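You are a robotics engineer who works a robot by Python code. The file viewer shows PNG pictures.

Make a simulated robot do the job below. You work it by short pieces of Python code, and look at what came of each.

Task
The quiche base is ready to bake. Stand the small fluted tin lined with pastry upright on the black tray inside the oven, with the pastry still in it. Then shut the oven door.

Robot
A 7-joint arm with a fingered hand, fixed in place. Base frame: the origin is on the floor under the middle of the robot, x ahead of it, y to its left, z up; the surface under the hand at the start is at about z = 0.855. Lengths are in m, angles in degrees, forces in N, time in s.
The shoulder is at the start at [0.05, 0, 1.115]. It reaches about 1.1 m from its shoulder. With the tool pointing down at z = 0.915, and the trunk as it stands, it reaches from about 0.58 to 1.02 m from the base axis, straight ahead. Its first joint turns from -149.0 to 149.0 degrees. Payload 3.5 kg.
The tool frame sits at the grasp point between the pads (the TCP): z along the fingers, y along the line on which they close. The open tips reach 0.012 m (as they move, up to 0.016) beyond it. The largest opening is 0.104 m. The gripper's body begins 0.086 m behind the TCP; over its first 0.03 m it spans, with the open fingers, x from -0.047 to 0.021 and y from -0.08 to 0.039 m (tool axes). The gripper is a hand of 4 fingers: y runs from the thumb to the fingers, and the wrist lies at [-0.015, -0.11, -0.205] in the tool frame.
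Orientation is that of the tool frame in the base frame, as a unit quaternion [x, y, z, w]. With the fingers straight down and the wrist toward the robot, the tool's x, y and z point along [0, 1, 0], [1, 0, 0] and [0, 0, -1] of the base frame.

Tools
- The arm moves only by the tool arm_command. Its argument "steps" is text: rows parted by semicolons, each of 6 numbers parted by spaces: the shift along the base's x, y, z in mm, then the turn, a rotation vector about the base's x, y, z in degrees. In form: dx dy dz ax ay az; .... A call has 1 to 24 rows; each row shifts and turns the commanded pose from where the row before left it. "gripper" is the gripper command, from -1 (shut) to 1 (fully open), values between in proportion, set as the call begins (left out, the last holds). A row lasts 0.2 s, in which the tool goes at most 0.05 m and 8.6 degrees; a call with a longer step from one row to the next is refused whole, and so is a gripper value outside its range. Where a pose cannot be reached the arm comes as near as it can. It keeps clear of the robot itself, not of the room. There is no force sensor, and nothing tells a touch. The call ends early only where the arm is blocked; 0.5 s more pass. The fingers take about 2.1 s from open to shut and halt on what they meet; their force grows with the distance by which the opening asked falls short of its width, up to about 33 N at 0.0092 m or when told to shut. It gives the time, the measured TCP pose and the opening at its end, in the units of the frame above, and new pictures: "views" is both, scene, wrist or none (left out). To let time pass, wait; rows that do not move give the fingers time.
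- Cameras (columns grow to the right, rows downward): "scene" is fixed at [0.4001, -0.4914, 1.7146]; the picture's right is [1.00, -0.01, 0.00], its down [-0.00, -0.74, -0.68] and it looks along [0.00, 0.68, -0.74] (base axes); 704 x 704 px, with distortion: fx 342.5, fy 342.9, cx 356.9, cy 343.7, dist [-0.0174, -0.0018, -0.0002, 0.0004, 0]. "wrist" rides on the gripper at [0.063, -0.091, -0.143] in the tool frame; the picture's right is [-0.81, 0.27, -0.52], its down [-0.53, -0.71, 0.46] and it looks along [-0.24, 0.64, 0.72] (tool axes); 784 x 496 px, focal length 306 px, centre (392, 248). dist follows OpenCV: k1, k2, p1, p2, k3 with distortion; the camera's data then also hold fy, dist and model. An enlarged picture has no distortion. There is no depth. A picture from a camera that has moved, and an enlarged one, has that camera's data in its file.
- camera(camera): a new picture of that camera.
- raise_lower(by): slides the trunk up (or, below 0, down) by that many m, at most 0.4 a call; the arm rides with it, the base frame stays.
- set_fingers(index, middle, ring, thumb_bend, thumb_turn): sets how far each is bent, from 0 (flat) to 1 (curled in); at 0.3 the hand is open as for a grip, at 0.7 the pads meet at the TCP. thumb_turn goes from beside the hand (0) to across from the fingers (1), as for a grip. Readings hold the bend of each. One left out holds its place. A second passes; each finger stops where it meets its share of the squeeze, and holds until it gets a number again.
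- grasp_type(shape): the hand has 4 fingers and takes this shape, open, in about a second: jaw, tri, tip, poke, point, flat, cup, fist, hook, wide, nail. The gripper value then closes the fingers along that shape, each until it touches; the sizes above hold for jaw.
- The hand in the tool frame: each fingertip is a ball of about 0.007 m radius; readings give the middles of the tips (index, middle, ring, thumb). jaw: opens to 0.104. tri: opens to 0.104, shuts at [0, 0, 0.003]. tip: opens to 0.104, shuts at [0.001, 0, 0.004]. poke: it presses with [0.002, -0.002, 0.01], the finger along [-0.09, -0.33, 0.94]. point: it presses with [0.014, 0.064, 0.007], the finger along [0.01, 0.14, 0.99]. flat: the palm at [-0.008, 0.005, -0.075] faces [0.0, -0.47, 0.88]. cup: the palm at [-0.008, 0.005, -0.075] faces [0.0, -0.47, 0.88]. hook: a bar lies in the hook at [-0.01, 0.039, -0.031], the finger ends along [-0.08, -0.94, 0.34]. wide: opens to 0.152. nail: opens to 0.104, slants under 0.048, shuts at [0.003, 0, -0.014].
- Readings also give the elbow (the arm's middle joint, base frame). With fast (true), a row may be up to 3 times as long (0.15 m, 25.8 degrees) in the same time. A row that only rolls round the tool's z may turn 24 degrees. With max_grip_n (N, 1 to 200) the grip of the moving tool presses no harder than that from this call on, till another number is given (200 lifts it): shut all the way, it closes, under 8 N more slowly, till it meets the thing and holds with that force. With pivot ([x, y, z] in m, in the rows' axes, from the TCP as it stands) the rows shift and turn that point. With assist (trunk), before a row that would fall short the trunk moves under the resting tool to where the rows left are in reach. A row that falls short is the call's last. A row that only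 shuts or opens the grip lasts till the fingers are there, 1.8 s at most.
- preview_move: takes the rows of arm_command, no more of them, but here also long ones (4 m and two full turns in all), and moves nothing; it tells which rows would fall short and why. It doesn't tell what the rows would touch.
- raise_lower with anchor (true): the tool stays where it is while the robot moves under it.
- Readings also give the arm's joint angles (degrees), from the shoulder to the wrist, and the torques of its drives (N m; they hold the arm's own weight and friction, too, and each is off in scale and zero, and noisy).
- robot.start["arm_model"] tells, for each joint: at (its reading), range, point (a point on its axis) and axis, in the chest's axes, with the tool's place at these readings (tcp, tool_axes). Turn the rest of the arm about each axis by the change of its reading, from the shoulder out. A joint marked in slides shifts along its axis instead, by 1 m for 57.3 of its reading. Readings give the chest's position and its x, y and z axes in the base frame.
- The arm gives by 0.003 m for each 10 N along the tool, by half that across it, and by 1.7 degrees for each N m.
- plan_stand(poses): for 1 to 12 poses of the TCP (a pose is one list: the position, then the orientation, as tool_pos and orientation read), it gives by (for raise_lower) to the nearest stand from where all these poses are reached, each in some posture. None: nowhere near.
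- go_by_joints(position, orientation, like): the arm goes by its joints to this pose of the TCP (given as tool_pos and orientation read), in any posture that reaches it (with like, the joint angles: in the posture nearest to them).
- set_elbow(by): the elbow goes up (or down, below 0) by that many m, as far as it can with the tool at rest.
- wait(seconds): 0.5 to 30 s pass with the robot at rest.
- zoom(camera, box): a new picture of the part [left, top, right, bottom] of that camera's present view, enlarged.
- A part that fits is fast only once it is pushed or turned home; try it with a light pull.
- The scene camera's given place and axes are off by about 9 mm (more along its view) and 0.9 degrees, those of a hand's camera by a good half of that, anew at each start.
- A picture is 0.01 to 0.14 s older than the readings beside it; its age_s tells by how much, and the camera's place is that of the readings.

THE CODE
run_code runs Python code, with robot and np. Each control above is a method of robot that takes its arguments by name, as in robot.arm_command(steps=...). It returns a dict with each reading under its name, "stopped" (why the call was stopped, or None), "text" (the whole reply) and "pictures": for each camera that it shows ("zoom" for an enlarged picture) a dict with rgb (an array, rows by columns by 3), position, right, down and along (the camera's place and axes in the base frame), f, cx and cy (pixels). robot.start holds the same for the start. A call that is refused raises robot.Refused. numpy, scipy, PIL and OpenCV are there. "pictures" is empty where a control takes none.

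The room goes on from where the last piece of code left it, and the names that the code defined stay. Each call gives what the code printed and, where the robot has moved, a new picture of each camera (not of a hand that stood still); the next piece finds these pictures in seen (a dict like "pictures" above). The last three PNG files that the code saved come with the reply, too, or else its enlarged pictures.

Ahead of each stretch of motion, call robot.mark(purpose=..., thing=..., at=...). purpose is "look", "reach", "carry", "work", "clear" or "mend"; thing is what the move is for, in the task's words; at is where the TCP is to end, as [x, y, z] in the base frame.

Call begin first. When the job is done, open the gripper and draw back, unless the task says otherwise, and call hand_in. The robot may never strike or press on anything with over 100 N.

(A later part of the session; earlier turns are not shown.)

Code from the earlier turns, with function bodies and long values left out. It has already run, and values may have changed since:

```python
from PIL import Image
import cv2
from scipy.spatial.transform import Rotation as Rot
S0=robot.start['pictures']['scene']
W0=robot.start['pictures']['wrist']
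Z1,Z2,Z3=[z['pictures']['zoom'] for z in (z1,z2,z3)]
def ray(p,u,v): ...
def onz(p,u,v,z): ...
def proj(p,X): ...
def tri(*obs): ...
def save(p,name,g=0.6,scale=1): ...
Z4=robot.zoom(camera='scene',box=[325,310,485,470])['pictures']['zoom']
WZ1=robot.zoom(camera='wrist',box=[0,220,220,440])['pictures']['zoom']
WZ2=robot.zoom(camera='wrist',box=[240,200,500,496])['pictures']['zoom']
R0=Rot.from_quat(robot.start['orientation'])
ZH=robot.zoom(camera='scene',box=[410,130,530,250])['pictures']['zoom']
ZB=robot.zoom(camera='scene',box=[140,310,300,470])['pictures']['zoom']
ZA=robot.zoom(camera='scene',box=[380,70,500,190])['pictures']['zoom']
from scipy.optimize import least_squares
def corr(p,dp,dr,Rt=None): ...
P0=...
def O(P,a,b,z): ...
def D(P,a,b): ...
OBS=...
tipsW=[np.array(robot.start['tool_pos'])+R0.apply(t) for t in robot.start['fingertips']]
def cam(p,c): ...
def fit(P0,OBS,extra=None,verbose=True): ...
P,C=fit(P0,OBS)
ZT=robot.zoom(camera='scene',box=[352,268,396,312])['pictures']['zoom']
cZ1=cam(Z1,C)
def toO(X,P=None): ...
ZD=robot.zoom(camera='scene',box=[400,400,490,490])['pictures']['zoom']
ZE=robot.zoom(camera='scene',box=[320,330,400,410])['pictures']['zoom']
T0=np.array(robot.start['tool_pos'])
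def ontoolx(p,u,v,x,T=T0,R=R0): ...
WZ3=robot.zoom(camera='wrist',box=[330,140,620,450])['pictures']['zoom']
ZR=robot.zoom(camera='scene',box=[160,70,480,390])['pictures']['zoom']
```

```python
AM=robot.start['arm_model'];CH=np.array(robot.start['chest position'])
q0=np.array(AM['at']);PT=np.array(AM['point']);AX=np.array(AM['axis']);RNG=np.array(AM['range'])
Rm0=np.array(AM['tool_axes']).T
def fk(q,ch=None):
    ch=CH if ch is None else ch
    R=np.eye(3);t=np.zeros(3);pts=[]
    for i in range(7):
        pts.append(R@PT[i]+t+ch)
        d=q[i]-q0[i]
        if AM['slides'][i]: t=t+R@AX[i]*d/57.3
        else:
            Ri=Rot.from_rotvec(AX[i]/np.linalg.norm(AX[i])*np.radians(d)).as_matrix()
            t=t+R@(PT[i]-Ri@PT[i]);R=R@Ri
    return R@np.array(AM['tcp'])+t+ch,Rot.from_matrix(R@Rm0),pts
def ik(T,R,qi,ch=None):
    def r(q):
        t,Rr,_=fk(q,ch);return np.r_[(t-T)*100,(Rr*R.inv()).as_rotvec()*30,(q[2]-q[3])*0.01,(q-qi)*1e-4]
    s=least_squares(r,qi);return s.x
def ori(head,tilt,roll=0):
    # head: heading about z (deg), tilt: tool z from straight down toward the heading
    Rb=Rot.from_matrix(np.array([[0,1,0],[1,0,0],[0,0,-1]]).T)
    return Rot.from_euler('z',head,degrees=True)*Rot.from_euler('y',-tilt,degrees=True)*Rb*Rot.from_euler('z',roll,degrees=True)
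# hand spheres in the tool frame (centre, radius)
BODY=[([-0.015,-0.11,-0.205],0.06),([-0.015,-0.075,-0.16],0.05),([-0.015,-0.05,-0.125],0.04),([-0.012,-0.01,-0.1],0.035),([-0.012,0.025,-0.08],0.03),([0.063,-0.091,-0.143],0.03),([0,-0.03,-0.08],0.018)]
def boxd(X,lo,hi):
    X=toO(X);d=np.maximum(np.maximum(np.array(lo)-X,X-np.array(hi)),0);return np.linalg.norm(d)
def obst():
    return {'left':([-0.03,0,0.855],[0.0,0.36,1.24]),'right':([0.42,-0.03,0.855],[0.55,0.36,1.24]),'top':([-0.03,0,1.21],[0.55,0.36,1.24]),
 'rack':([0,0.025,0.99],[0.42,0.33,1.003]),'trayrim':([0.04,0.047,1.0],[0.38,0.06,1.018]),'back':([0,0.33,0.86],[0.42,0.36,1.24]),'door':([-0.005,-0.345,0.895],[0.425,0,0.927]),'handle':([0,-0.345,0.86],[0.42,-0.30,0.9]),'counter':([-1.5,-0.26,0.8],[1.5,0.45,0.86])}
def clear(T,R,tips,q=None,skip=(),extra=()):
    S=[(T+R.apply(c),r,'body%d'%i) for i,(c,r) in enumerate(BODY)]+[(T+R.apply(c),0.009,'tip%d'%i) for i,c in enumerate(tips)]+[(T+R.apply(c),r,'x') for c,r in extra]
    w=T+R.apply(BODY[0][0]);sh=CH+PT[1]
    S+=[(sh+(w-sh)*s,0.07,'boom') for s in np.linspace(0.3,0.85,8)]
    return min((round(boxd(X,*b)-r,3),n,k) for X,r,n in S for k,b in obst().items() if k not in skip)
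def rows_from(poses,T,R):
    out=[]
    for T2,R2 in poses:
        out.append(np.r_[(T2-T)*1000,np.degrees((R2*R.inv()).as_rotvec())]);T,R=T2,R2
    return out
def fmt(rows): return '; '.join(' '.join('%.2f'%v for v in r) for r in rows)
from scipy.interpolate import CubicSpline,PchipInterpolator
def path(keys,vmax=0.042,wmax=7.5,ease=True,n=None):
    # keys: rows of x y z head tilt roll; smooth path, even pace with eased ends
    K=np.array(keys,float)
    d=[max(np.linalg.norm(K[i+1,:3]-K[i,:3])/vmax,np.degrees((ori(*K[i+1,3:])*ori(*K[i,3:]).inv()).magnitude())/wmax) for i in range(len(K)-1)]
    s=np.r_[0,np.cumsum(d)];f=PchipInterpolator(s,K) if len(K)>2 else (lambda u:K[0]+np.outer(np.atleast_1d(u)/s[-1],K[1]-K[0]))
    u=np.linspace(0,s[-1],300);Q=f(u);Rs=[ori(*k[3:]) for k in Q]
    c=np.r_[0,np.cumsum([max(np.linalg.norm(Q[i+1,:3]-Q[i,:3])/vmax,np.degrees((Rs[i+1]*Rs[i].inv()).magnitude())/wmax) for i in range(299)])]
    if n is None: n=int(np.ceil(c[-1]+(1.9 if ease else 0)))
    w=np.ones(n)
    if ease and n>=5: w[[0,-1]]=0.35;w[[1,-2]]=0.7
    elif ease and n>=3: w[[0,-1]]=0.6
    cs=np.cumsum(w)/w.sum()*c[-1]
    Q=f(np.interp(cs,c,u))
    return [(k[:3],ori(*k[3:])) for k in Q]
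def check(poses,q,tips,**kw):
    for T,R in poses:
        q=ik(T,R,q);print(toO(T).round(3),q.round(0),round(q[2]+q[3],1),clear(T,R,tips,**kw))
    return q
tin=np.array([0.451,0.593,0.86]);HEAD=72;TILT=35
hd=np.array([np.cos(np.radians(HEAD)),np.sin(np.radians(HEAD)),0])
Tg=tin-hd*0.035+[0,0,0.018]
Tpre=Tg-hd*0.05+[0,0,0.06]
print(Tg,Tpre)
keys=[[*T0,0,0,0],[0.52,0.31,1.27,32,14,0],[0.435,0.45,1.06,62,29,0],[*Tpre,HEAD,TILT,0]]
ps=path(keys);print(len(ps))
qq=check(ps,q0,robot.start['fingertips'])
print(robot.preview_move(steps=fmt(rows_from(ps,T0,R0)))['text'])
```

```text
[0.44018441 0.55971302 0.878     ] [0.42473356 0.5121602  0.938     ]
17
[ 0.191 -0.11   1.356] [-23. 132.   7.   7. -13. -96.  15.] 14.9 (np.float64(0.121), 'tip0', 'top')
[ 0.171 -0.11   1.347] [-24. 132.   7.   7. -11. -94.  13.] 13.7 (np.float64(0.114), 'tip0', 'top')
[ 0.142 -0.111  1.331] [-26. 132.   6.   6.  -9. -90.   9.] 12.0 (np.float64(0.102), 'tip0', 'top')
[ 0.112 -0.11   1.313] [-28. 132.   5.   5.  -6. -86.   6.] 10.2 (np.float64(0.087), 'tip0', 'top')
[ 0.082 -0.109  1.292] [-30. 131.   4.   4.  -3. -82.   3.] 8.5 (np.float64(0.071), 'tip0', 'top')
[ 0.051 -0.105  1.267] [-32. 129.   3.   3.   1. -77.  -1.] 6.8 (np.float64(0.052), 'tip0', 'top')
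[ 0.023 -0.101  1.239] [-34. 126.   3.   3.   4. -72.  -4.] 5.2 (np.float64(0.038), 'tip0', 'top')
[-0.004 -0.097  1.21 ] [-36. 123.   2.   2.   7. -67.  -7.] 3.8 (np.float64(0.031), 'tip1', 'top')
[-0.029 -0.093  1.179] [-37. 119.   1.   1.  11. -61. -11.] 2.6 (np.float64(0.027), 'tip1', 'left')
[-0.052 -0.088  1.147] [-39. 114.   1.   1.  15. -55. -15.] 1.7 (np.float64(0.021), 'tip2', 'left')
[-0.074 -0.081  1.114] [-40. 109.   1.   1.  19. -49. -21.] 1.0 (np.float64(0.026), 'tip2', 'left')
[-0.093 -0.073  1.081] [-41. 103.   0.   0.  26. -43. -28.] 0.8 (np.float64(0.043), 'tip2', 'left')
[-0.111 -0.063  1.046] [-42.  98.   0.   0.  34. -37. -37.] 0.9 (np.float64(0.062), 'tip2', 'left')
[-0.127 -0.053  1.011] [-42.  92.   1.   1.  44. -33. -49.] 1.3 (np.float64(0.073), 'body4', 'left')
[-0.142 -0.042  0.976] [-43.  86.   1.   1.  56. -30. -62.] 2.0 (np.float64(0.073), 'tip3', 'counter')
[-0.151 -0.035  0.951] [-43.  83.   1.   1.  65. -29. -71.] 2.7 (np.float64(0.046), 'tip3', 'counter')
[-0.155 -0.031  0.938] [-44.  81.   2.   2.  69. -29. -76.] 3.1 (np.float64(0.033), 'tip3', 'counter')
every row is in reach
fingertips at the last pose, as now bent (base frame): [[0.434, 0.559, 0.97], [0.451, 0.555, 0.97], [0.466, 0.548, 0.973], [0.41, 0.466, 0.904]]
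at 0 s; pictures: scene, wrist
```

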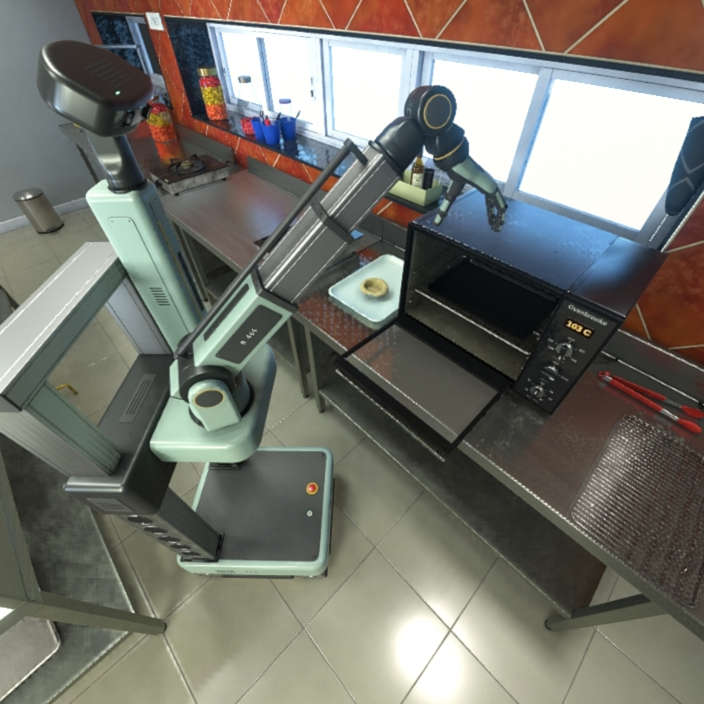

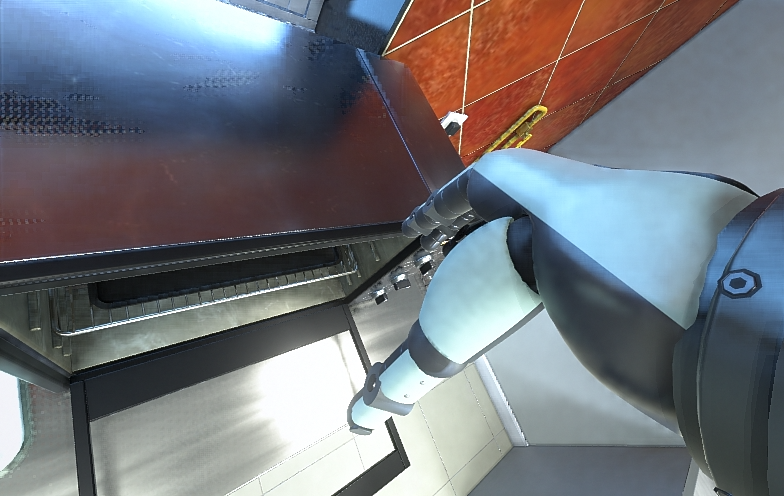

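```python
keys=[[*T0,0,0,0],[0.49,0.335,1.30,28,13,0],[0.415,0.46,1.08,60,28,0],[*Tpre,HEAD,TILT,0]]
ps=path(keys);print(len(ps))
qq=check(ps,q0,robot.start['fingertips'])
rows=rows_from(ps,T0,R0)
pv=robot.preview_move(steps=fmt(rows))['text'];print(pv)
LOG=[]
def state(r):
    global T,R,Q,TIPS,CH,LAST
    LAST=r;T=np.array(r['tool_pos']);R=Rot.from_quat(r['orientation']);Q=np.array(r['joint angles']);TIPS=np.array(r['fingertips']);CH=np.array(r['chest position'])
    print({k:r[k] for k in('stopped','time_s','tool_pos','orientation','finger_gap','bend','fingertips','joint angles','joint torques','chest position')})
def shot(camn,box=None):
    r=robot.camera(camera=camn) if box is None else robot.zoom(camera=camn,box=[int(b) for b in box])
    p=list(r['pictures'].values())[0];p['Rt']=R if camn=='wrist' else None;p['T']=T.copy();p['R']=R;p['tips']=TIPS.copy();return p
if 'every row is in reach' in pv:
    robot.mark(purpose='reach',thing='small fluted tin lined with pastry',at=[float(v) for v in Tg.round(3)])
    state(robot.set_fingers(index=0.47,middle=0.47,ring=0.3,thumb_bend=0.66))
    ZH2=shot('scene',[410,130,530,250]);save(ZH2,'a.png',0.8)
    state(robot.arm_command(steps=fmt(rows)))
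    Tc,Rc=ps[-1]
    W1=shot('wrist');S1=shot('scene',[310,220,430,340]);save(S1,'b.png',1.0)
```

```text
17
[ 0.187 -0.11   1.359] [-24. 133.   8.   8. -13. -96.  16.] 15.0 (np.float64(0.124), 'tip0', 'top')
[ 0.159 -0.111  1.355] [-26. 133.   7.   7. -13. -95.  15.] 13.9 (np.float64(0.121), 'tip0', 'top')
[ 0.119 -0.113  1.345] [-30. 134.   6.   6. -12. -93.  13.] 12.3 (np.float64(0.115), 'tip0', 'top')
[ 0.08  -0.113  1.332] [-33. 134.   5.   5. -11. -90.  11.] 10.7 (np.float64(0.105), 'tip0', 'top')
[ 0.043 -0.112  1.315] [-36. 133.   5.   5. -10. -86.  10.] 9.1 (np.float64(0.092), 'tip0', 'top')
[ 0.008 -0.108  1.295] [-39. 132.   4.   4.  -8. -81.   7.] 7.5 (np.float64(0.074), 'tip0', 'top')
[-0.022 -0.104  1.267] [-41. 129.   3.   3.  -5. -76.   5.] 5.9 (np.float64(0.053), 'tip0', 'left')
[-0.047 -0.101  1.236] [-43. 126.   2.   2.  -2. -70.   2.] 4.3 (np.float64(0.037), 'tip1', 'left')
[-0.07  -0.097  1.202] [-44. 122.   1.   1.   1. -64.  -1.] 3.0 (np.float64(0.034), 'tip2', 'left')
[-0.09  -0.093  1.166] [-45. 117.   1.   1.   5. -57.  -6.] 1.8 (np.float64(0.042), 'tip2', 'left')
[-0.107 -0.087  1.13 ] [-45. 112.   1.   1.  11. -50. -11.] 1.0 (np.float64(0.056), 'tip2', 'left')
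[-0.121 -0.078  1.092] [-45. 105.   0.   0.  18. -43. -19.] 0.6 (np.float64(0.07), 'tip2', 'left')
[-0.133 -0.067  1.055] [-45.  99.   0.   0.  27. -37. -30.] 0.7 (np.float64(0.083), 'tip2', 'left')
[-0.143 -0.056  1.017] [-45.  93.   1.   1.  39. -32. -43.] 1.1 (np.float64(0.088), 'body4', 'left')
[-0.15  -0.044  0.978] [-44.  87.   1.   1.  54. -29. -59.] 1.9 (np.float64(0.075), 'tip3', 'counter')
[-0.154 -0.035  0.951] [-44.  83.   1.   1.  64. -29. -70.] 2.7 (np.float64(0.047), 'tip3', 'counter')
[-0.155 -0.031  0.938] [-44.  81.   2.   2.  69. -29. -76.] 3.1 (np.float64(0.033), 'tip3', 'counter')
every row is in reach
fingertips at the last pose, as now bent (base frame): [[0.434, 0.559, 0.97], [0.451, 0.555, 0.97], [0.467, 0.548, 0.973], [0.41, 0.466, 0.904]]
{'stopped': None, 'time_s': 2.2, 'tool_pos': [0.6203, 0.2032, 1.3618], 'orientation': [0.707, 0.708, -0.001, 0.001], 'finger_gap': 0.0358, 'bend': [0.47, 0.47, 0.3, 0.66, 0.98], 'fingertips': [[0.0056, 0.0366, 0.0043], [-0.0108, 0.0368, 0.004], [-0.0282, 0.0595, -0.0002], [0.006, -0.0139, 0.0033]], 'joint angles': [-22.1, 132.3, 9.0, 6.6, -13.2, -97.1, 16.2], 'joint torques': [-1.38, 15.72, 22.92, 14.42, -0.06, 0.64, 0.28], 'chest position': [-0.0007, 0.0012, 1.1143]}
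{'stopped': None, 'time_s': 6.1, 'tool_pos': [0.4253, 0.51, 0.9384], 'orientation': [0.15, 0.942, 0.296, 0.045], 'finger_gap': 0.0358, 'bend': [0.47, 0.47, 0.3, 0.66, 0.98], 'fingertips': [[0.0056, 0.0366, 0.0043], [-0.0108, 0.0368, 0.004], [-0.0282, 0.0595, -0.0002], [0.006, -0.0139, 0.0033]], 'joint angles': [-43.2, 81.0, 1.7, 1.4, 69.1, -29.4, -75.8], 'joint torques': [-0.75, 14.13, -4.49, -4.89, 0.5, 0.13, 0.3], 'chest position': [-0.0009, 0.0014, 1.1143]}
at 6 s; pictures: scene, wrist, a.png, b.png
```

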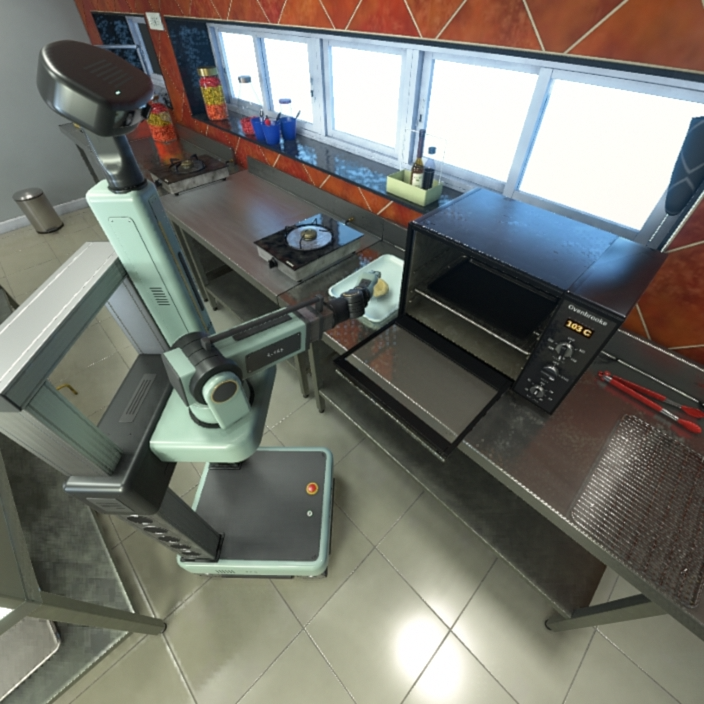

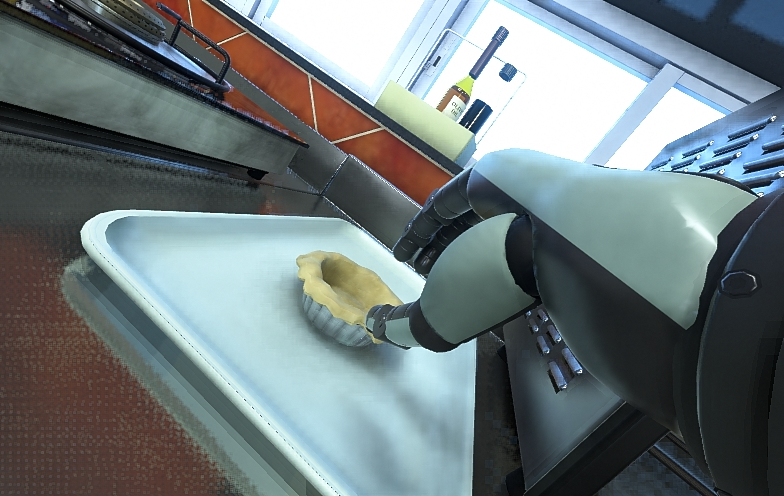

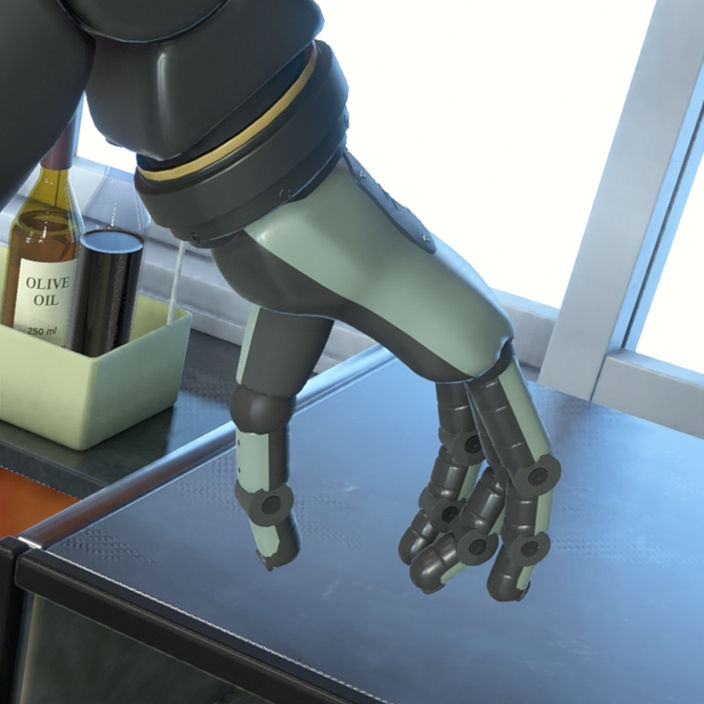

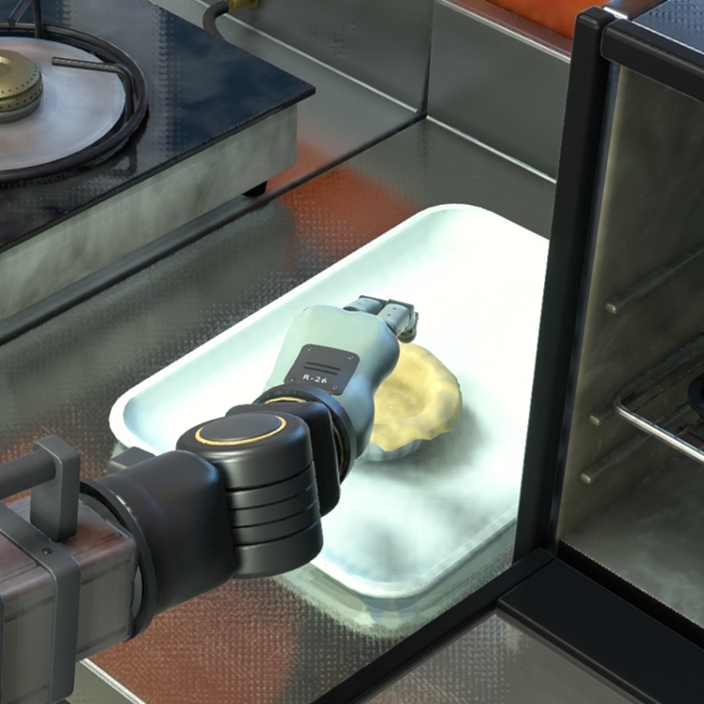

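```python
WT=shot('wrist',[270,240,430,360]);save(WT,'a.png',1.1)
def level(p,target,f,size=(900,700),name=None,g=1.0):
    # re-render a picture as if from an upright camera aimed at target
    a=target-p['position'];a/=np.linalg.norm(a);r=np.cross(a,[0,0,1]);r/=np.linalg.norm(r);d=np.cross(a,r)
    q=dict(position=p['position'],right=r,down=d,along=a,f=f,cx=size[0]/2,cy=size[1]/2,Rt=p['Rt'])
    u,v=np.meshgrid(np.arange(size[0]),np.arange(size[1]))
    X=p['position']+a+((u-q['cx'])/f)[...,None]*r+((v-q['cy'])/f)[...,None]*d
    m=proj(p,X.reshape(-1,3)).reshape(size[1],size[0],2).astype(np.float32)
    q['rgb']=cv2.remap(p['rgb'],m[...,0],m[...,1],cv2.INTER_CUBIC)
    if name: save(q,name,g)
    return q
WT2=shot('wrist',[250,220,450,380])
LT=level(WT2,tin+[0,0,0.02],1600,name='b.png',g=1.1)
ST=shot('scene',[352,268,396,312])
save(W1,'c.png',0.7,2)
for t in TIPS: print(proj(cam(WT,C),T+R.apply(t)))
```

```text
[[604.286032    50.72242521]]
[[686.6772016  102.09836876]]
[[806.20441602  46.21619412]]
[[510.42459934 320.3605979 ]]
at 6 s; pictures: a.png, b.png, c.png
```

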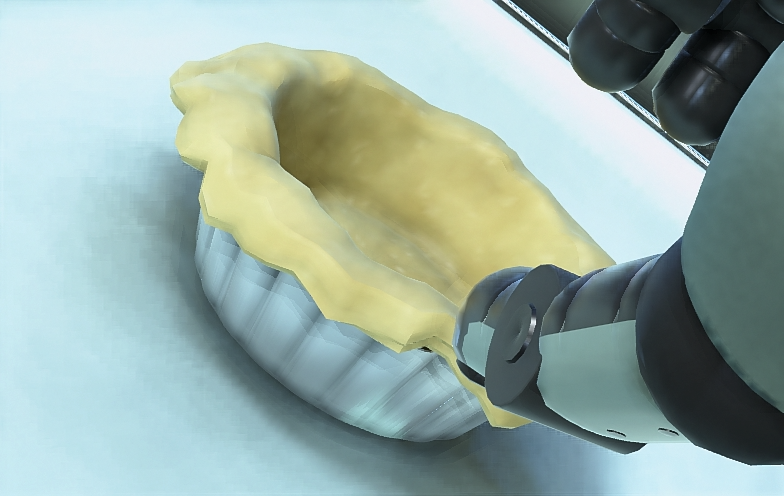

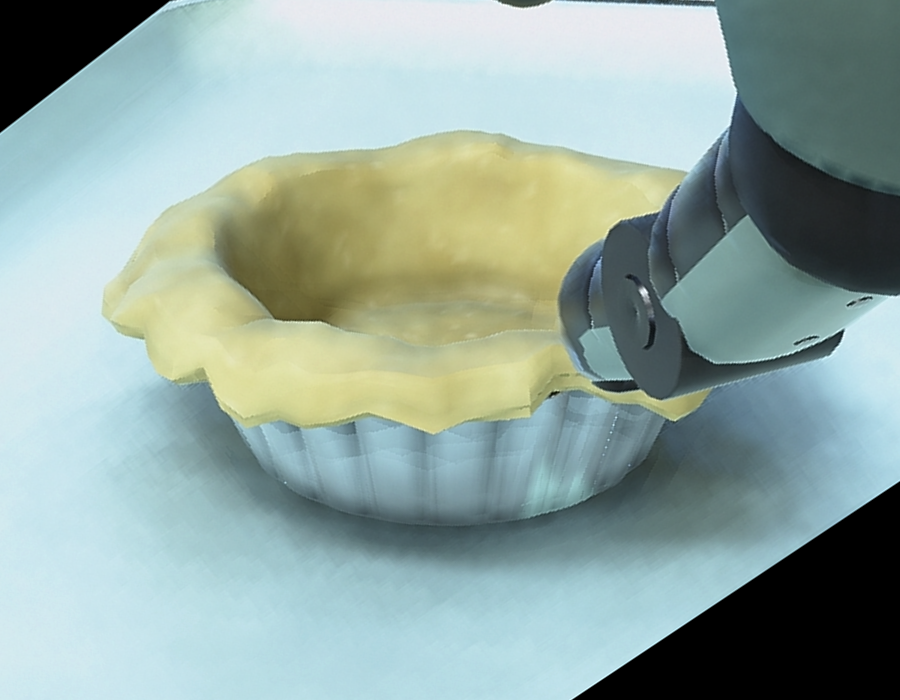

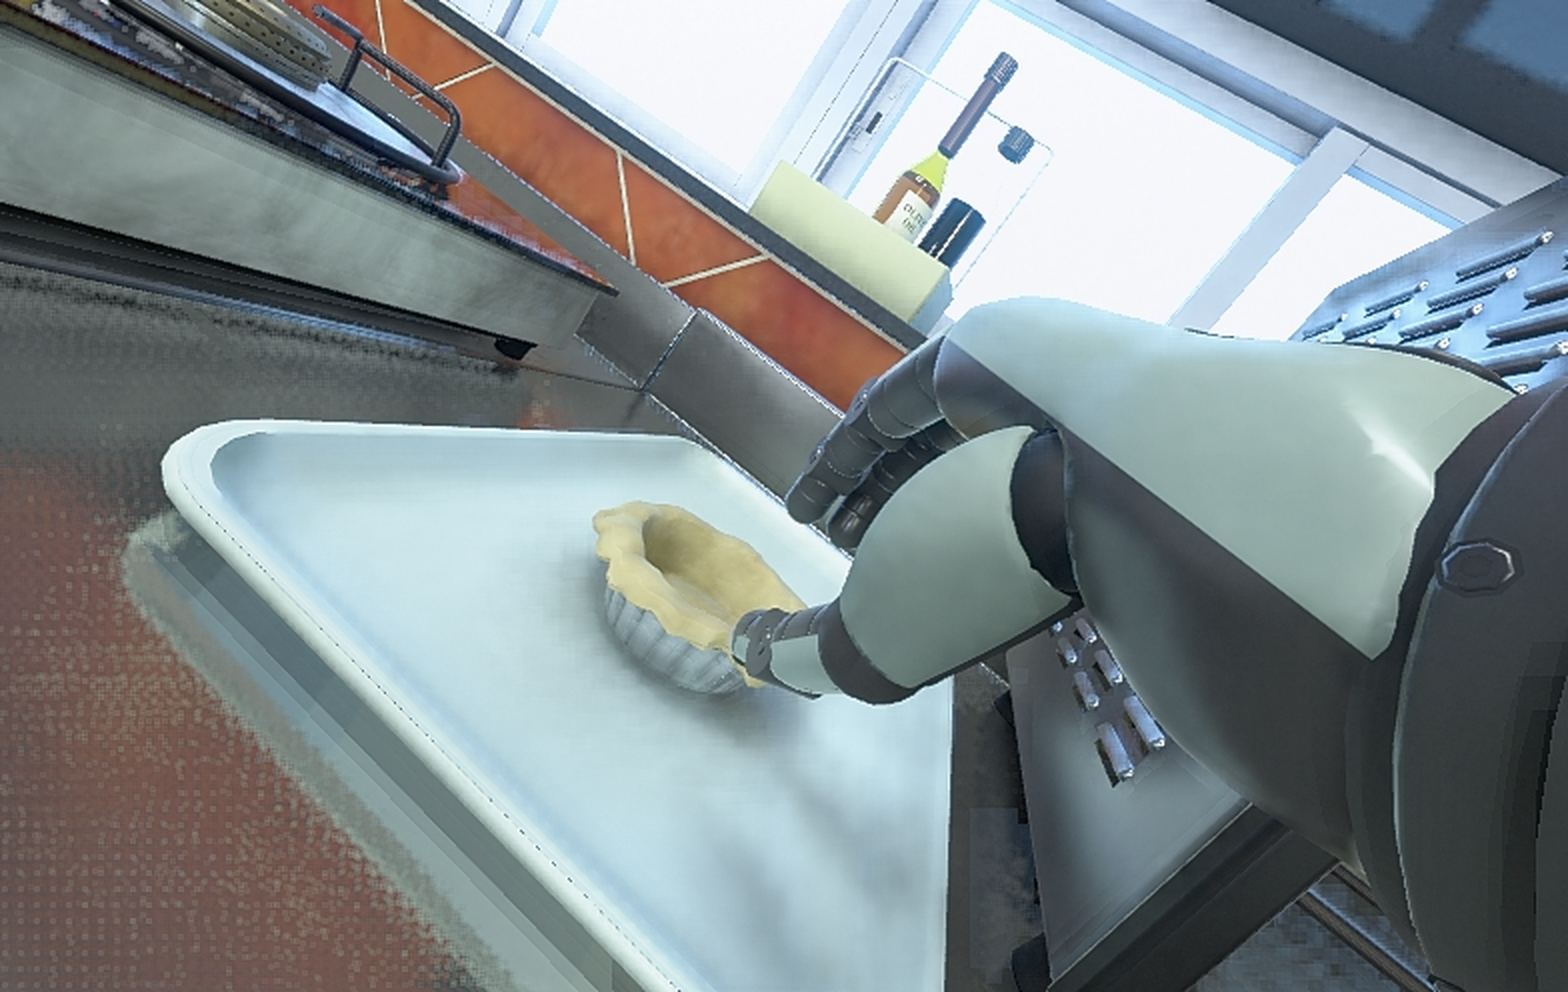

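```python
S2=shot('scene',[380,110,500,230]);save(S2,'a.png',0.9)
W2=shot('wrist',[360,15,560,175]);save(W2,'b.png',0.9)
W3=shot('wrist',[220,110,400,225]);save(W3,'c.png',0.7)
for n,a,b in [('droop',(381,451),(678,420)),('notch',(291,421),(530,415)),('c1',(240,414),(432,432)),('c2',(165,372),(247,425)),('c3',(145,329),(175,382)),('c4',(146,278),(103,313))]:
    print(n,tri((cam(ZT,C),*a),(cam(LT,C),*b)))
print(tri((cam(S1,C),314,92),(cam(W1,C),308.5,146)),tri((cam(S1,C),427,115),(cam(W1,C),322.5,195)))
```

```text
droop (array([0.4558, 0.5379, 0.8874]), [0.0016, 0.0016])
notch (array([0.4326, 0.543 , 0.8928]), [0.0018, 0.0018])
c1 (array([0.4195, 0.548 , 0.8914]), [0.0015, 0.0015])
c2 (array([0.4003, 0.5684, 0.8888]), [0.0018, 0.0018])
c3 (array([0.3953, 0.5835, 0.8908]), [0.0022, 0.0022])
c4 (array([0.3948, 0.6083, 0.891 ]), [0.0004, 0.0004])
(array([0.4091, 0.9043, 0.9403]), [0.001, 0.001]) (array([0.5039, 1.0198, 0.8555]), [0.0013, 0.0013])
at 6 s; pictures: a.png, b.png, c.png
```

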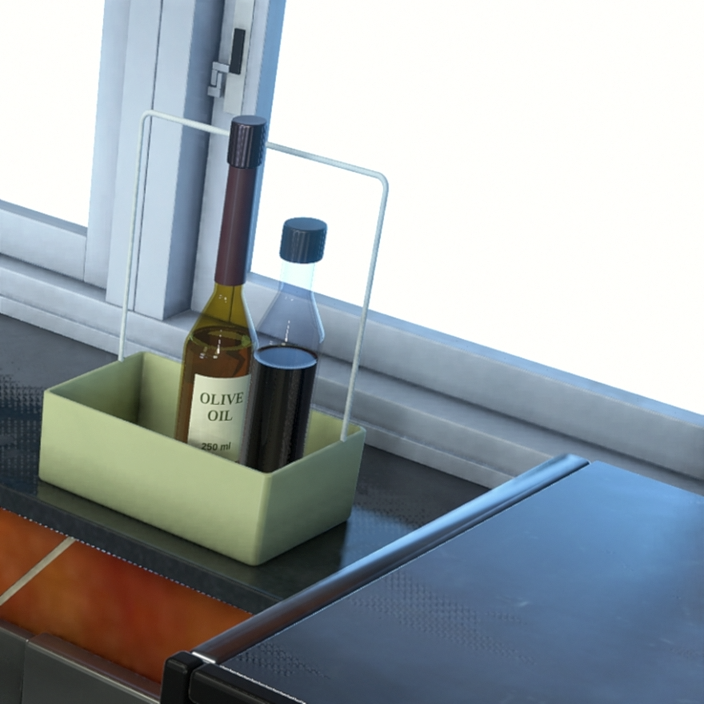

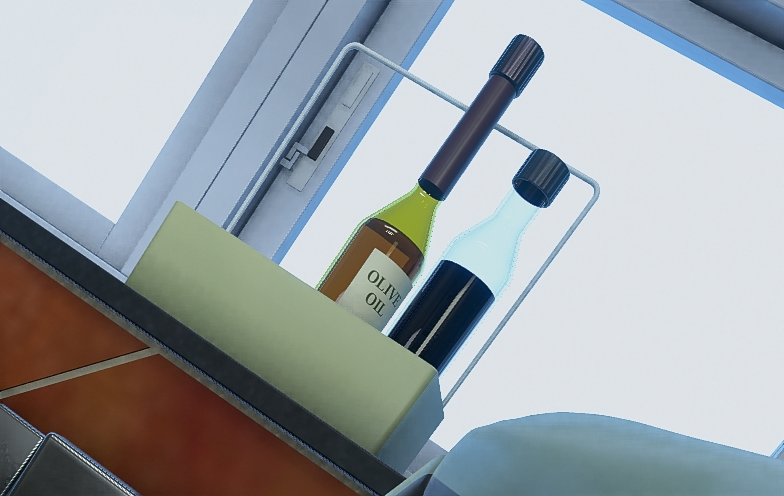

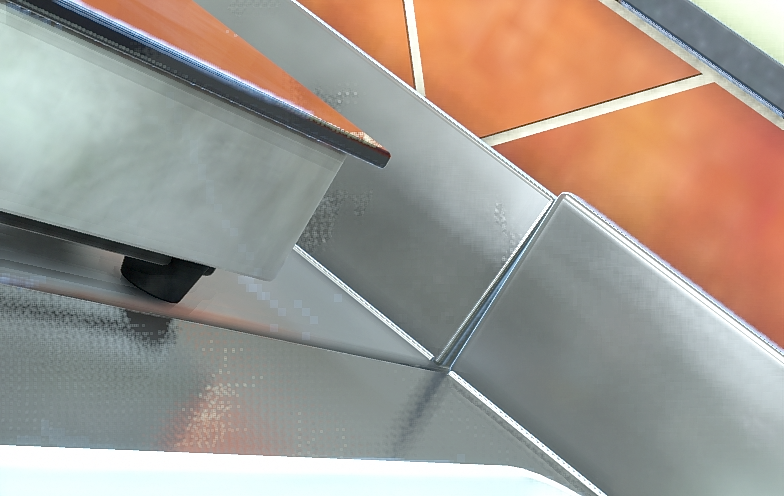

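```python
P1=dict(P)
def addfree(name,obs):
    X,_=tri(*[(cam(o[0],C),o[1],o[2]) for o in obs])
    for k,v in zip('xyz',X): P1[name+k]=float(v)
    OBS.append((lambda P,n=name:np.array([P[n+'x'],P[n+'y'],P[n+'z']]),obs))
addfree('cap1',[(S2,247,142),(W2,517,63)])
addfree('cap2',[(S2,303,241),(W2,541,178)])
addfree('wireL',[(S2,147,114),(W2,353,46)])
addfree('wireR',[(S2,384,180),(W2,596,186)])
addfree('boxL',[(S2,45,392),(W2,179,201)])
addfree('boxR',[(S2,270,476),(W2,437,370)])
addfree('grout',[(S2,72,540),(W2,157,351)])
addfree('stove',[(S1,314,91),(W3,390,152)])
addfree('seam',[(S1,427,116),(W3,449,372)])
addfree('droop',[(ZT,381,451,0.5),(LT,678,420,2)])
addfree('notch',[(ZT,291,421,0.5),(LT,530,415,2)])
addfree('cA',[(ZT,240,414,0.5),(LT,432,432,2)])
addfree('cB',[(ZT,145,329,0.7),(LT,175,382,2)])
for t,uv in zip(TIPS[[0,1,3]],[(611,49),(697,98),(505,318)]):
    OBS.append((lambda P,X=T+R.apply(t):X,[(WT,*uv,2)]))
ex=lambda P,c:[(P['seamz']-0.855)/0.006]
P,C=fit(P1,OBS,ex)
# tin base circle from outline points
bL=[(286,484),(320,502),(370,517),(420,524),(470,524),(520,518),(560,507),(600,491),(632,467)]
bS=[(255,450),(290,467),(340,476),(390,474),(430,461)]
def rr(x):
    out=[]
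    for p,pts in((LT,bL),(ZT,bS)):
        for uv in pts: out.append(np.linalg.norm(onz(cam(p,C),*uv,x[2])[:2]-x[:2])-x[3])
    return out
s=least_squares(rr,[0.45,0.59,0.86,0.035]);print(s.x.round(4),np.round(s.fun,4))
```

```text
(306, 62) [ 2.3 -6. ]; (203, 453) [ 0. -0.]; (553, 586) [ 2.5 -0.4]; (437, 419) [-0.6  0.5]; (85, 210) [-0.1  0.4]; (360, 217) [0.6 0.5]; (537, 640) [2.9 1.3]; (458, 446) [0.2 0.2]; (33, 224) [1.1 0.4]; (340, 15) [-0.6  1.3]; (160, 368) [-0.1  0.3]; (356, 175) [-1.3 -0.1]; (100, 313) [-4.1 -3.9]; (128, 253) [0.7 1.1]; (541, 560) [0.7 1.4]; (370, 120) [-0.8 -2.2]; (148, 305) [-2.3  0.5]; (214, 190) [ 0.2 -0.1]; (520, 508) [-4.3  1.4]; (340, 103) [ 0.5 -1.1]; (308, 193) [-0.2 -0.2]; (94, 246) [-0.7  0. ]; (80, 246) [-0.6  0.7]; (84, 320) [-1.4  0.3]; (129, 288) [ 0.6 -1.2]; (77, 359) [ 0.1 -0.5]; (151, 304) [0.2 0.1]; (475, 238) [0.8 1.2]; (577, 131) [2.4 1.4]; (357, 50) [-1.5 -1.4]; (676, 165) [0.8 0.4]; (404, 63) [2.  2.3]; (590, 290) [-2.3 -1. ]; (445, 476) [-1.1 -0.8]; (80, 50) [ 0.6 -1.4]; (58, 402) [1.9 0.2]; (163, 341) [-0.1  0.2]; (471, 543) [0.6 0.6]; (488, 569) [-1.4 -0.3]; (505, 582) [-1.8 -1.8]; (160, 549) [ 2.  -1.8]; (247, 142) [-2.3 -1.1]; (517, 63) [0.3 0.4]; (303, 241) [-0.6 -0.4]; (541, 178) [0.1 0.1]; (147, 114) [-0.8 -0.3]; (353, 46) [0.1 0.1]; (384, 180) [-2.4 -1.6]; (596, 186) [0.3 0.6]; (45, 392) [1.1 0.4]; (179, 201) [-0.1 -0.2]; (270, 476) [-0.4 -0.3]; (437, 370) [0.  0.1]; (72, 540) [1.7 0.9]; (157, 351) [-0.2 -0.3]; (314, 91) [0.5 0.2]; (390, 152) [-0.1 -0.1]; (427, 116) [1.2 0.8]; (449, 372) [-0.2 -0.3]; (381, 451) [0.  0.4]; (678, 420) [-0.2 -0.4]; (291, 421) [0.2 1.3]; (530, 415) [-0.5 -1. ]; (240, 414) [0.  0.1]; (432, 432) [-0. -0.]; (145, 329) [2.1 4.7]; (175, 382) [-1.5 -1.7]; (611, 49) [-3.5 -1.1]; (697, 98) [-6.1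  1.7]; (505, 318) [7.9 1.7]; 
scene [-0.0027  0.0005 -0.0001] [0.79 0.05 1.13] wrist [-0.0013 -0.0023  0.0047] [-0.05  0.34  0.16]
{'ox': (0.5574, 0.0017), 'oy': (0.4268, 0.0038), 'th': (-45.0226, 0.2815), 'zf': (0.9048, 0.0058), 'zdoor': (0.9086, 0.0045), 'ztop': (1.2376, 0.0026), 'zrack': (0.9998, 0.0038), 'ztray': (1.0111, 0.0036), 'gl_a0': (0.0131, 0.0011), 'gl_a1': (0.4096, 0.0033), 'gl_b0': (-0.0705, 0.0017), 'gl_b1': (-0.3079, 0.0027), 'd_a0': (-0.0014, 0.0012), 'd_a1': (0.4232, 0.0034), 'd_b1': (-0.3425, 0.0028), 'd_b0': (-0.0161, 0.0017), 'rk_a0': (0.0055, 0.0012), 'rk_a1': (0.4172, 0.0036), 'rk_b': (0.0269, 0.0019), 'tr_a0': (0.0407, 0.0013), 'tr_a1': (0.3814, 0.0034), 'tr_b': (0.0492, 0.0019), 'rail_a': (0.0043, 0.0012), 'rail_b': (0.0111, 0.0017), 'zr1': (1.0727, 0.0037), 'zr2': (0.9955, 0.004), 'zr3': (0.9526, 0.0042), 'seam_a': (0.4283, 0.0037), 'top_b0': (0.0021, 0.0048), 'top_b1': (0.3519, 0.0044), 'top_a1': (0.5487, 0.0042), 'top_a0': (-0.0261, 0.0038), 'tilt': (0.0295, 0.0084), 'tr_b1': (0.2992, 0.0053), 'zbot': (0.8627, 0.0071), 'cap1x': (0.628, 0.0037), 'cap1y': (1.0066, 0.0043), 'cap1z': (1.3148, 0.0026), 'cap2x': (0.6689, 0.0036), 'cap2y': (0.9679, 0.0042), 'cap2z': (1.2662, 0.0025), 'wireLx': (0.5744, 0.004), 'wireLy': (1.1322, 0.0053), 'wireLz': (1.2983, 0.0028), 'wireRx': (0.719, 0.0039), 'wireRy': (0.9868, 0.0044), 'wireRz': (1.2983, 0.0027), 'boxLx': (0.5105, 0.0035), 'boxLy': (1.0701, 0.0062), 'boxLz': (1.1293, 0.0023), 'boxRx': (0.661, 0.0036), 'boxRy': (0.921, 0.0046), 'boxRz': (1.1295, 0.0021), 'groutx': (0.5347, 0.0036), 'grouty': (1.0134, 0.0067), 'groutz': (1.0408, 0.002), 'stovex': (0.4082, 0.0026), 'stovey': (0.8944, 0.0079), 'stovez': (0.9429, 0.0019), 'seamx': (0.5032, 0.0038), 'seamy': (1.0112, 0.0098), 'seamz': (0.8553, 0.0029), 'droopx':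 (0.4559, 0.0024), 'droopy': (0.5379, 0.0033), 'droopz': (0.8856, 0.0022), 'notchx': (0.4326, 0.0024), 'notchy': (0.5423, 0.0038), 'notchz': (0.8915, 0.0025), 'cAx': (0.4194, 0.0024), 'cAy': (0.5468, 0.0043), 'cAz': (0.8904, 0.0027), 'cBx': (0.395, 0.0026), 'cBy': (0.5797, 0.0067), 'cBz': (0.8909, 0.0037)}
[0.4493 0.5898 0.8645 0.0356] [-0.0001 -0.0001 -0.      0.     -0.0002 -0.0003 -0.0007 -0.0006 -0.0008
  0.0003  0.0006  0.0005  0.0008  0.0006]
at 6 s; pictures: none, as the robot has not moved
```

```python
from PIL import ImageDraw
TINB=s.x[:3].copy()
def overlay(p,name,rings=(),pts=(),lines=(),g=1.0,scale=1):
    im=Image.fromarray((255*(p['rgb']/255.)**g).astype(np.uint8));d=ImageDraw.Draw(im);c=cam(p,C)
    for X,r,col in rings:
        th=np.linspace(0,2*np.pi,90);uv=proj(c,np.array(X)+r*np.c_[np.cos(th),np.sin(th),0*th])
        for a in uv: d.ellipse([a[0]-1,a[1]-1,a[0]+1,a[1]+1],fill=col)
    for X,r,col in pts:
        a=proj(c,X)[0];rp=max(2,r*c['f']/((np.array(X)-c['position'])@c['along']));d.ellipse([a[0]-rp,a[1]-rp,a[0]+rp,a[1]+rp],outline=col)
    for L,col in lines:
        L=np.array(L);Ls=np.concatenate([np.linspace(L[i],L[i+1],20) for i in range(len(L)-1)])
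        Ls=Ls[(Ls-c['position'])@c['along']>0.02]
        if len(Ls)>1: d.line([tuple(a) for a in proj(c,Ls)],fill=col)
    im.save(name)
up=np.array([0,0,1.])
rings=[(TINB,0.0356,'red'),(TINB+up*0.012,0.040,'magenta'),(TINB+up*0.027,0.0455,'blue'),(TINB+up*0.034,0.040,'green'),(TINB+up*0.006,0.031,'black')]
overlay(LT,'a.png',rings);overlay(ZT,'b.png',rings)
print(ontoolx(ZH2,277,548,0.006),ontoolx(ZH2,270,505,-0.003),ontoolx(ZH2,262,408,0.006),ontoolx(ZH2,430,572,-0.011),ontoolx(ZH2,478,546,-0.018),ontoolx(ZH2,449,515,-0.002),ontoolx(ZH2,470,443,-0.002))
```

```text
[ 0.006  -0.0143  0.0055] [-0.003  -0.0231 -0.0158] [ 0.006  -0.0309 -0.0473] [-0.011   0.0389  0.0058] [-0.018   0.0508 -0.008 ] [-0.002   0.0433 -0.0118] [-0.002   0.0433 -0.0386]
at 6 s; pictures: a.png, b.png
```

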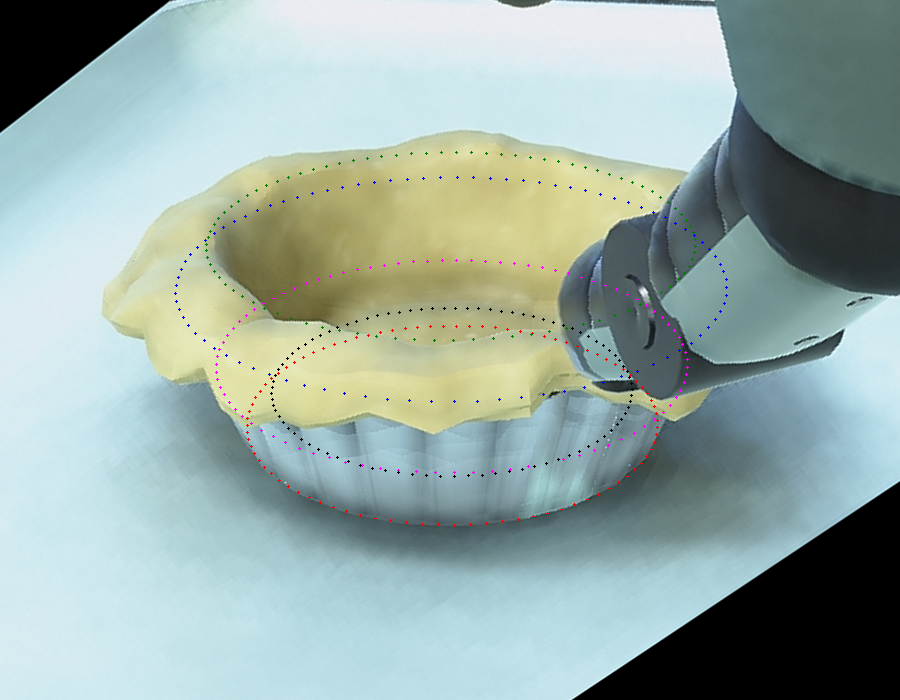

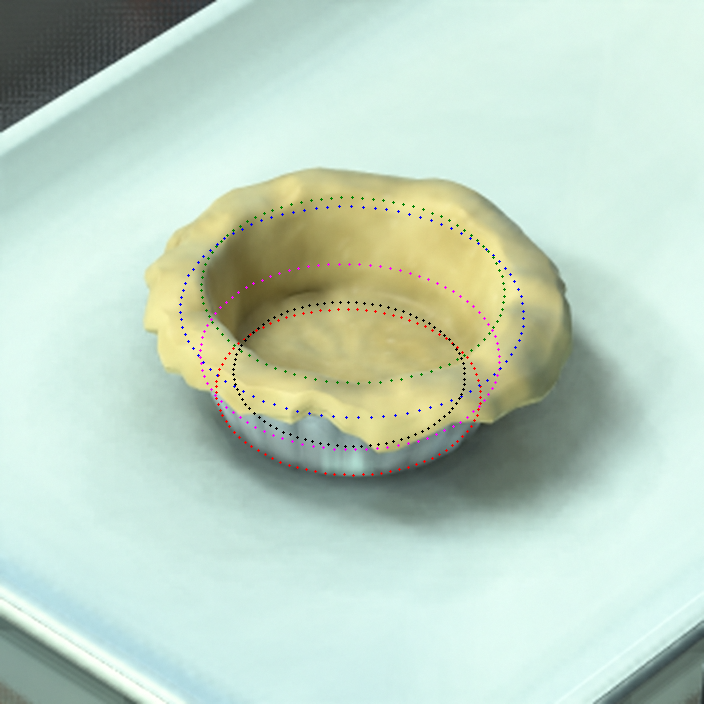

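```python
HEAD=80;Rg=ori(HEAD,TILT)
hd=np.array([np.cos(np.radians(HEAD)),np.sin(np.radians(HEAD)),0]);lf=np.array([-hd[1],hd[0],0])
def tcp_for_thumb(rad,h,lat=0.008,base=None):
    base=TINB if base is None else base
    return base-hd*rad+lf*lat+up*h-Rg.apply(TIPS[3])
Tmid=tcp_for_thumb(0.069,0.018);Tg=tcp_for_thumb(0.0485,0.010)
print(Tmid,Tg,[(Tmid+Rg.apply(t)-TINB).round(4) for t in TIPS])
ps=path([[*Tc,72,TILT,0],[*Tmid,HEAD,TILT,0]],vmax=0.02)
qq=check(ps+[(Tg,Rg)],Q,TIPS,skip=('counter',))
state(robot.arm_command(steps=fmt(rows_from(ps,Tc,Rc)),max_grip_n=14))
Tc,Rc=ps[-1];print('err',(T-Tc).round(4),np.degrees((R*Rc.inv()).as_rotvec()).round(2))
WU=shot('wrist',[230,190,490,400]);LU=level(WU,TINB+[0,0,0.015],1200)
overlay(LU,'a.png',rings,pts=[(T+R.apply(t),0.007,'red') for t in TIPS]);save(LU,'b.png',1.0)
```

```text
[0.43696083 0.53150396 0.89318101] [0.44052062 0.55169251 0.88518101] [array([-0.0122, -0.0253,  0.0461]), array([ 0.004 , -0.0282,  0.0465]), array([ 0.0239, -0.0153,  0.063 ]), array([-0.0199, -0.0666,  0.018 ])]
[-0.155 -0.031  0.933] [-43.  80.   2.   2.  71. -30. -78.] 3.4 (np.float64(0.057), 'body0', 'door')
[-0.156 -0.026  0.923] [-43.  79.   2.   2.  73. -32. -81.] 4.0 (np.float64(0.047), 'body0', 'door')
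[-0.157 -0.019  0.908] [-42.  78.   2.   2.  76. -34. -85.] 4.9 (np.float64(0.031), 'body0', 'door')
[-0.159 -0.014  0.898] [-42.  77.   3.   3.  77. -36. -88.] 5.5 (np.float64(0.02), 'body0', 'door')
[-0.159 -0.011  0.893] [-41.  77.   3.   3.  78. -37. -89.] 5.8 (np.float64(0.015), 'body0', 'door')
[-0.171  0.006  0.885] [-43.  76.   3.   3.  78. -36. -89.] 6.9 (np.float64(0.012), 'body0', 'door')
{'stopped': None, 'time_s': 7.5, 'tool_pos': [0.4381, 0.5299, 0.8938], 'orientation': [0.083, 0.951, 0.298, 0.027], 'finger_gap': 0.0352, 'bend': [0.47, 0.47, 0.3, 0.67, 0.98], 'fingertips': [[0.0056, 0.0366, 0.0043], [-0.0108, 0.0368, 0.004], [-0.0282, 0.0595, -0.0002], [0.0059, -0.0137, 0.003]], 'joint angles': [-41.2, 76.7, 3.1, 2.7, 77.5, -37.5, -88.5], 'joint torques': [-0.81, 14.87, -7.26, -6.39, 0.67, 0.03, 0.23], 'chest position': [-0.0008, 0.0015, 1.1143]}
err [ 0.0011 -0.0016  0.0006] [-0.21 -0.07 -0.01]
at 8 s; pictures: scene, wrist, a.png, b.png
```

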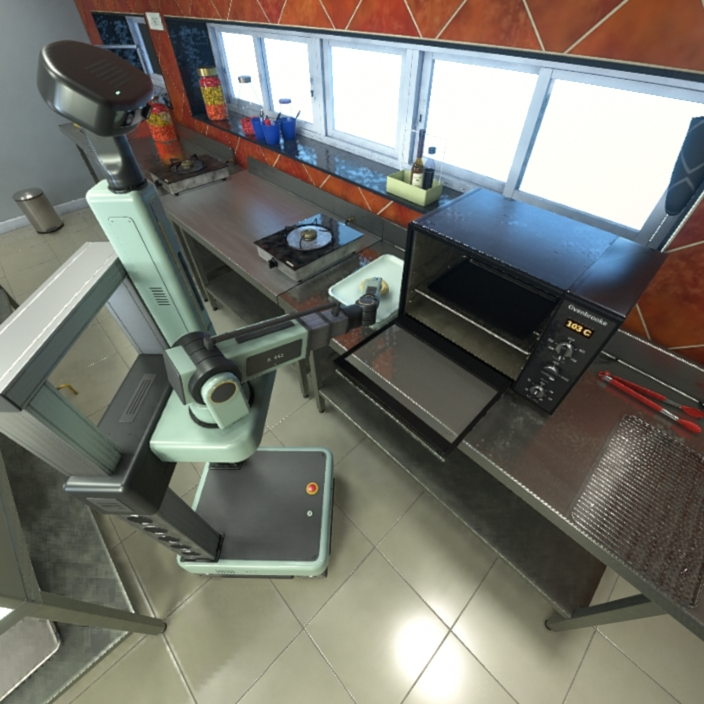

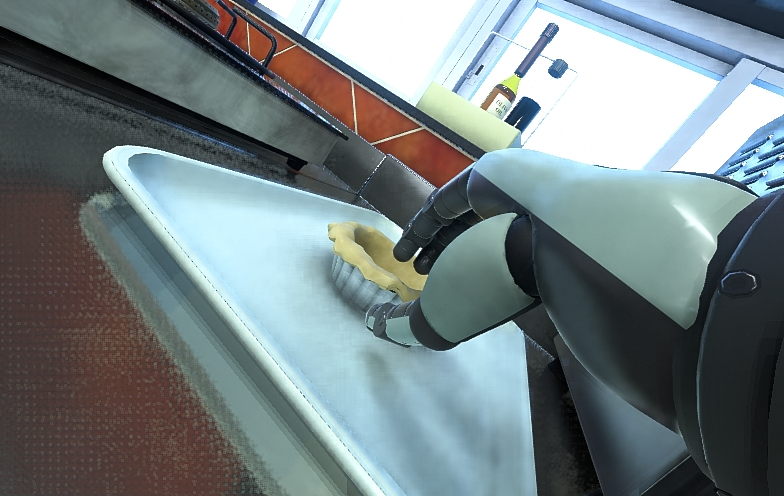

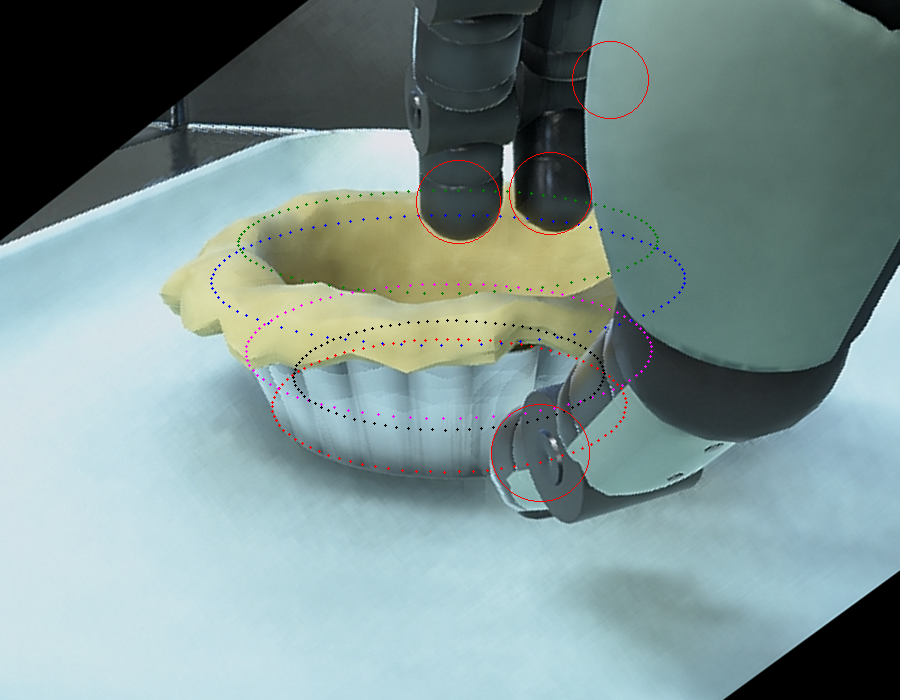

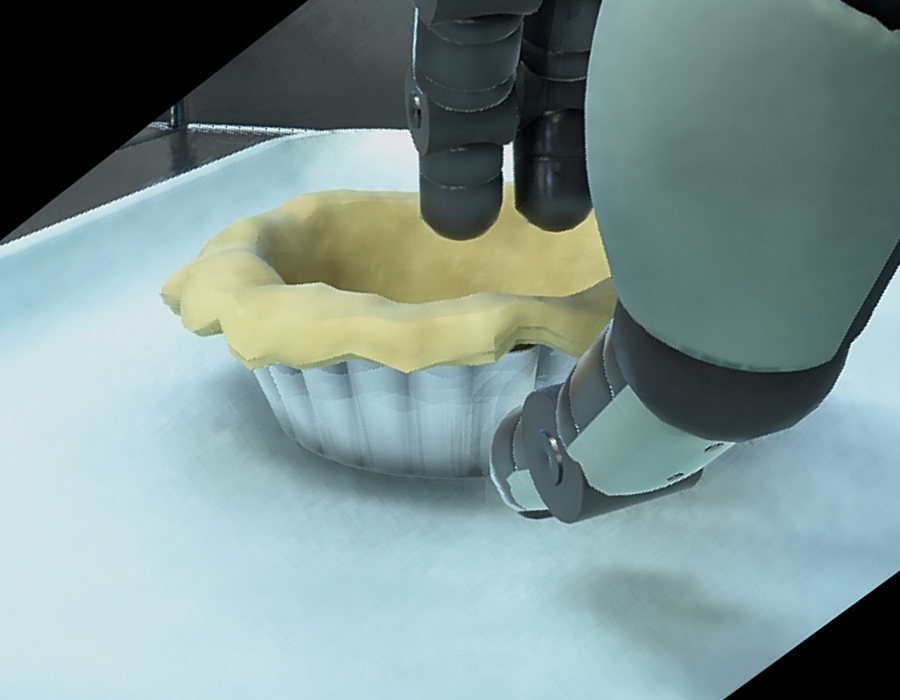

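```python
bU=[(297,441),(320,454),(360,467),(410,475),(460,478),(485,478)]
def rr(x):
    out=[]
    for p,pts in((LT,bL[:-1]),(ZT,bS),(LU,bU)):
        for uv in pts: out.append(np.linalg.norm(onz(cam(p,C),*uv,x[2])[:2]-x[:2])-x[3])
    return out
s=least_squares(rr,[0.45,0.59,0.86,0.035]);print(s.x.round(4),np.round(s.fun,4))
for n,o in dict(notch=[(LT,530,415),(LU,494,362),(ZT,291,421)],cA=[(LT,432,432),(LU,405,373),(ZT,240,414)],c2=[(LT,247,425),(LU,250,368)],dark=[(LT,552,394),(LU,517,350)],cB=[(LT,175,382),(LU,192,333)]).items():
    X,e=tri(*[(cam(p,C),u,v) for p,u,v in o]);d=X-s.x[:3];print(n,X,e,'rad',np.hypot(*d[:2]).round(4),'h',d[2].round(4),'psi',np.degrees(np.arctan2(-d[1],-d[0])).round(0))
SW=shot('scene',[300,255,420,375]);save(SW,'a.png',0.8)
```

```text
[0.4501 0.5911 0.8623 0.0344] [ 0.0001 -0.0002 -0.0005 -0.0006 -0.0008 -0.0009 -0.001  -0.0006  0.001
  0.0009  0.0004  0.0005  0.0002  0.0001 -0.0001 -0.0001 -0.      0.0006
  0.0012]
notch [0.4331 0.5424 0.8909] [0.0003, 0.0012, 0.0009] rad 0.0516 h 0.0286 psi 71.0
cA [0.4199 0.5472 0.8897] [0.0005, 0.0011, 0.0007] rad 0.0533 h 0.0274 psi 55.0
c2 [0.4036 0.5738 0.8837] [0.0001, 0.0001] rad 0.0496 h 0.0214 psi 20.0
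dark [0.4433 0.5517 0.8875] [0.0002, 0.0002] rad 0.04 h 0.0252 psi 80.0
cB [0.3968 0.5841 0.8881] [0.0001, 0.0001] rad 0.0538 h 0.0258 psi 8.0
at 8 s; pictures: a.png
```

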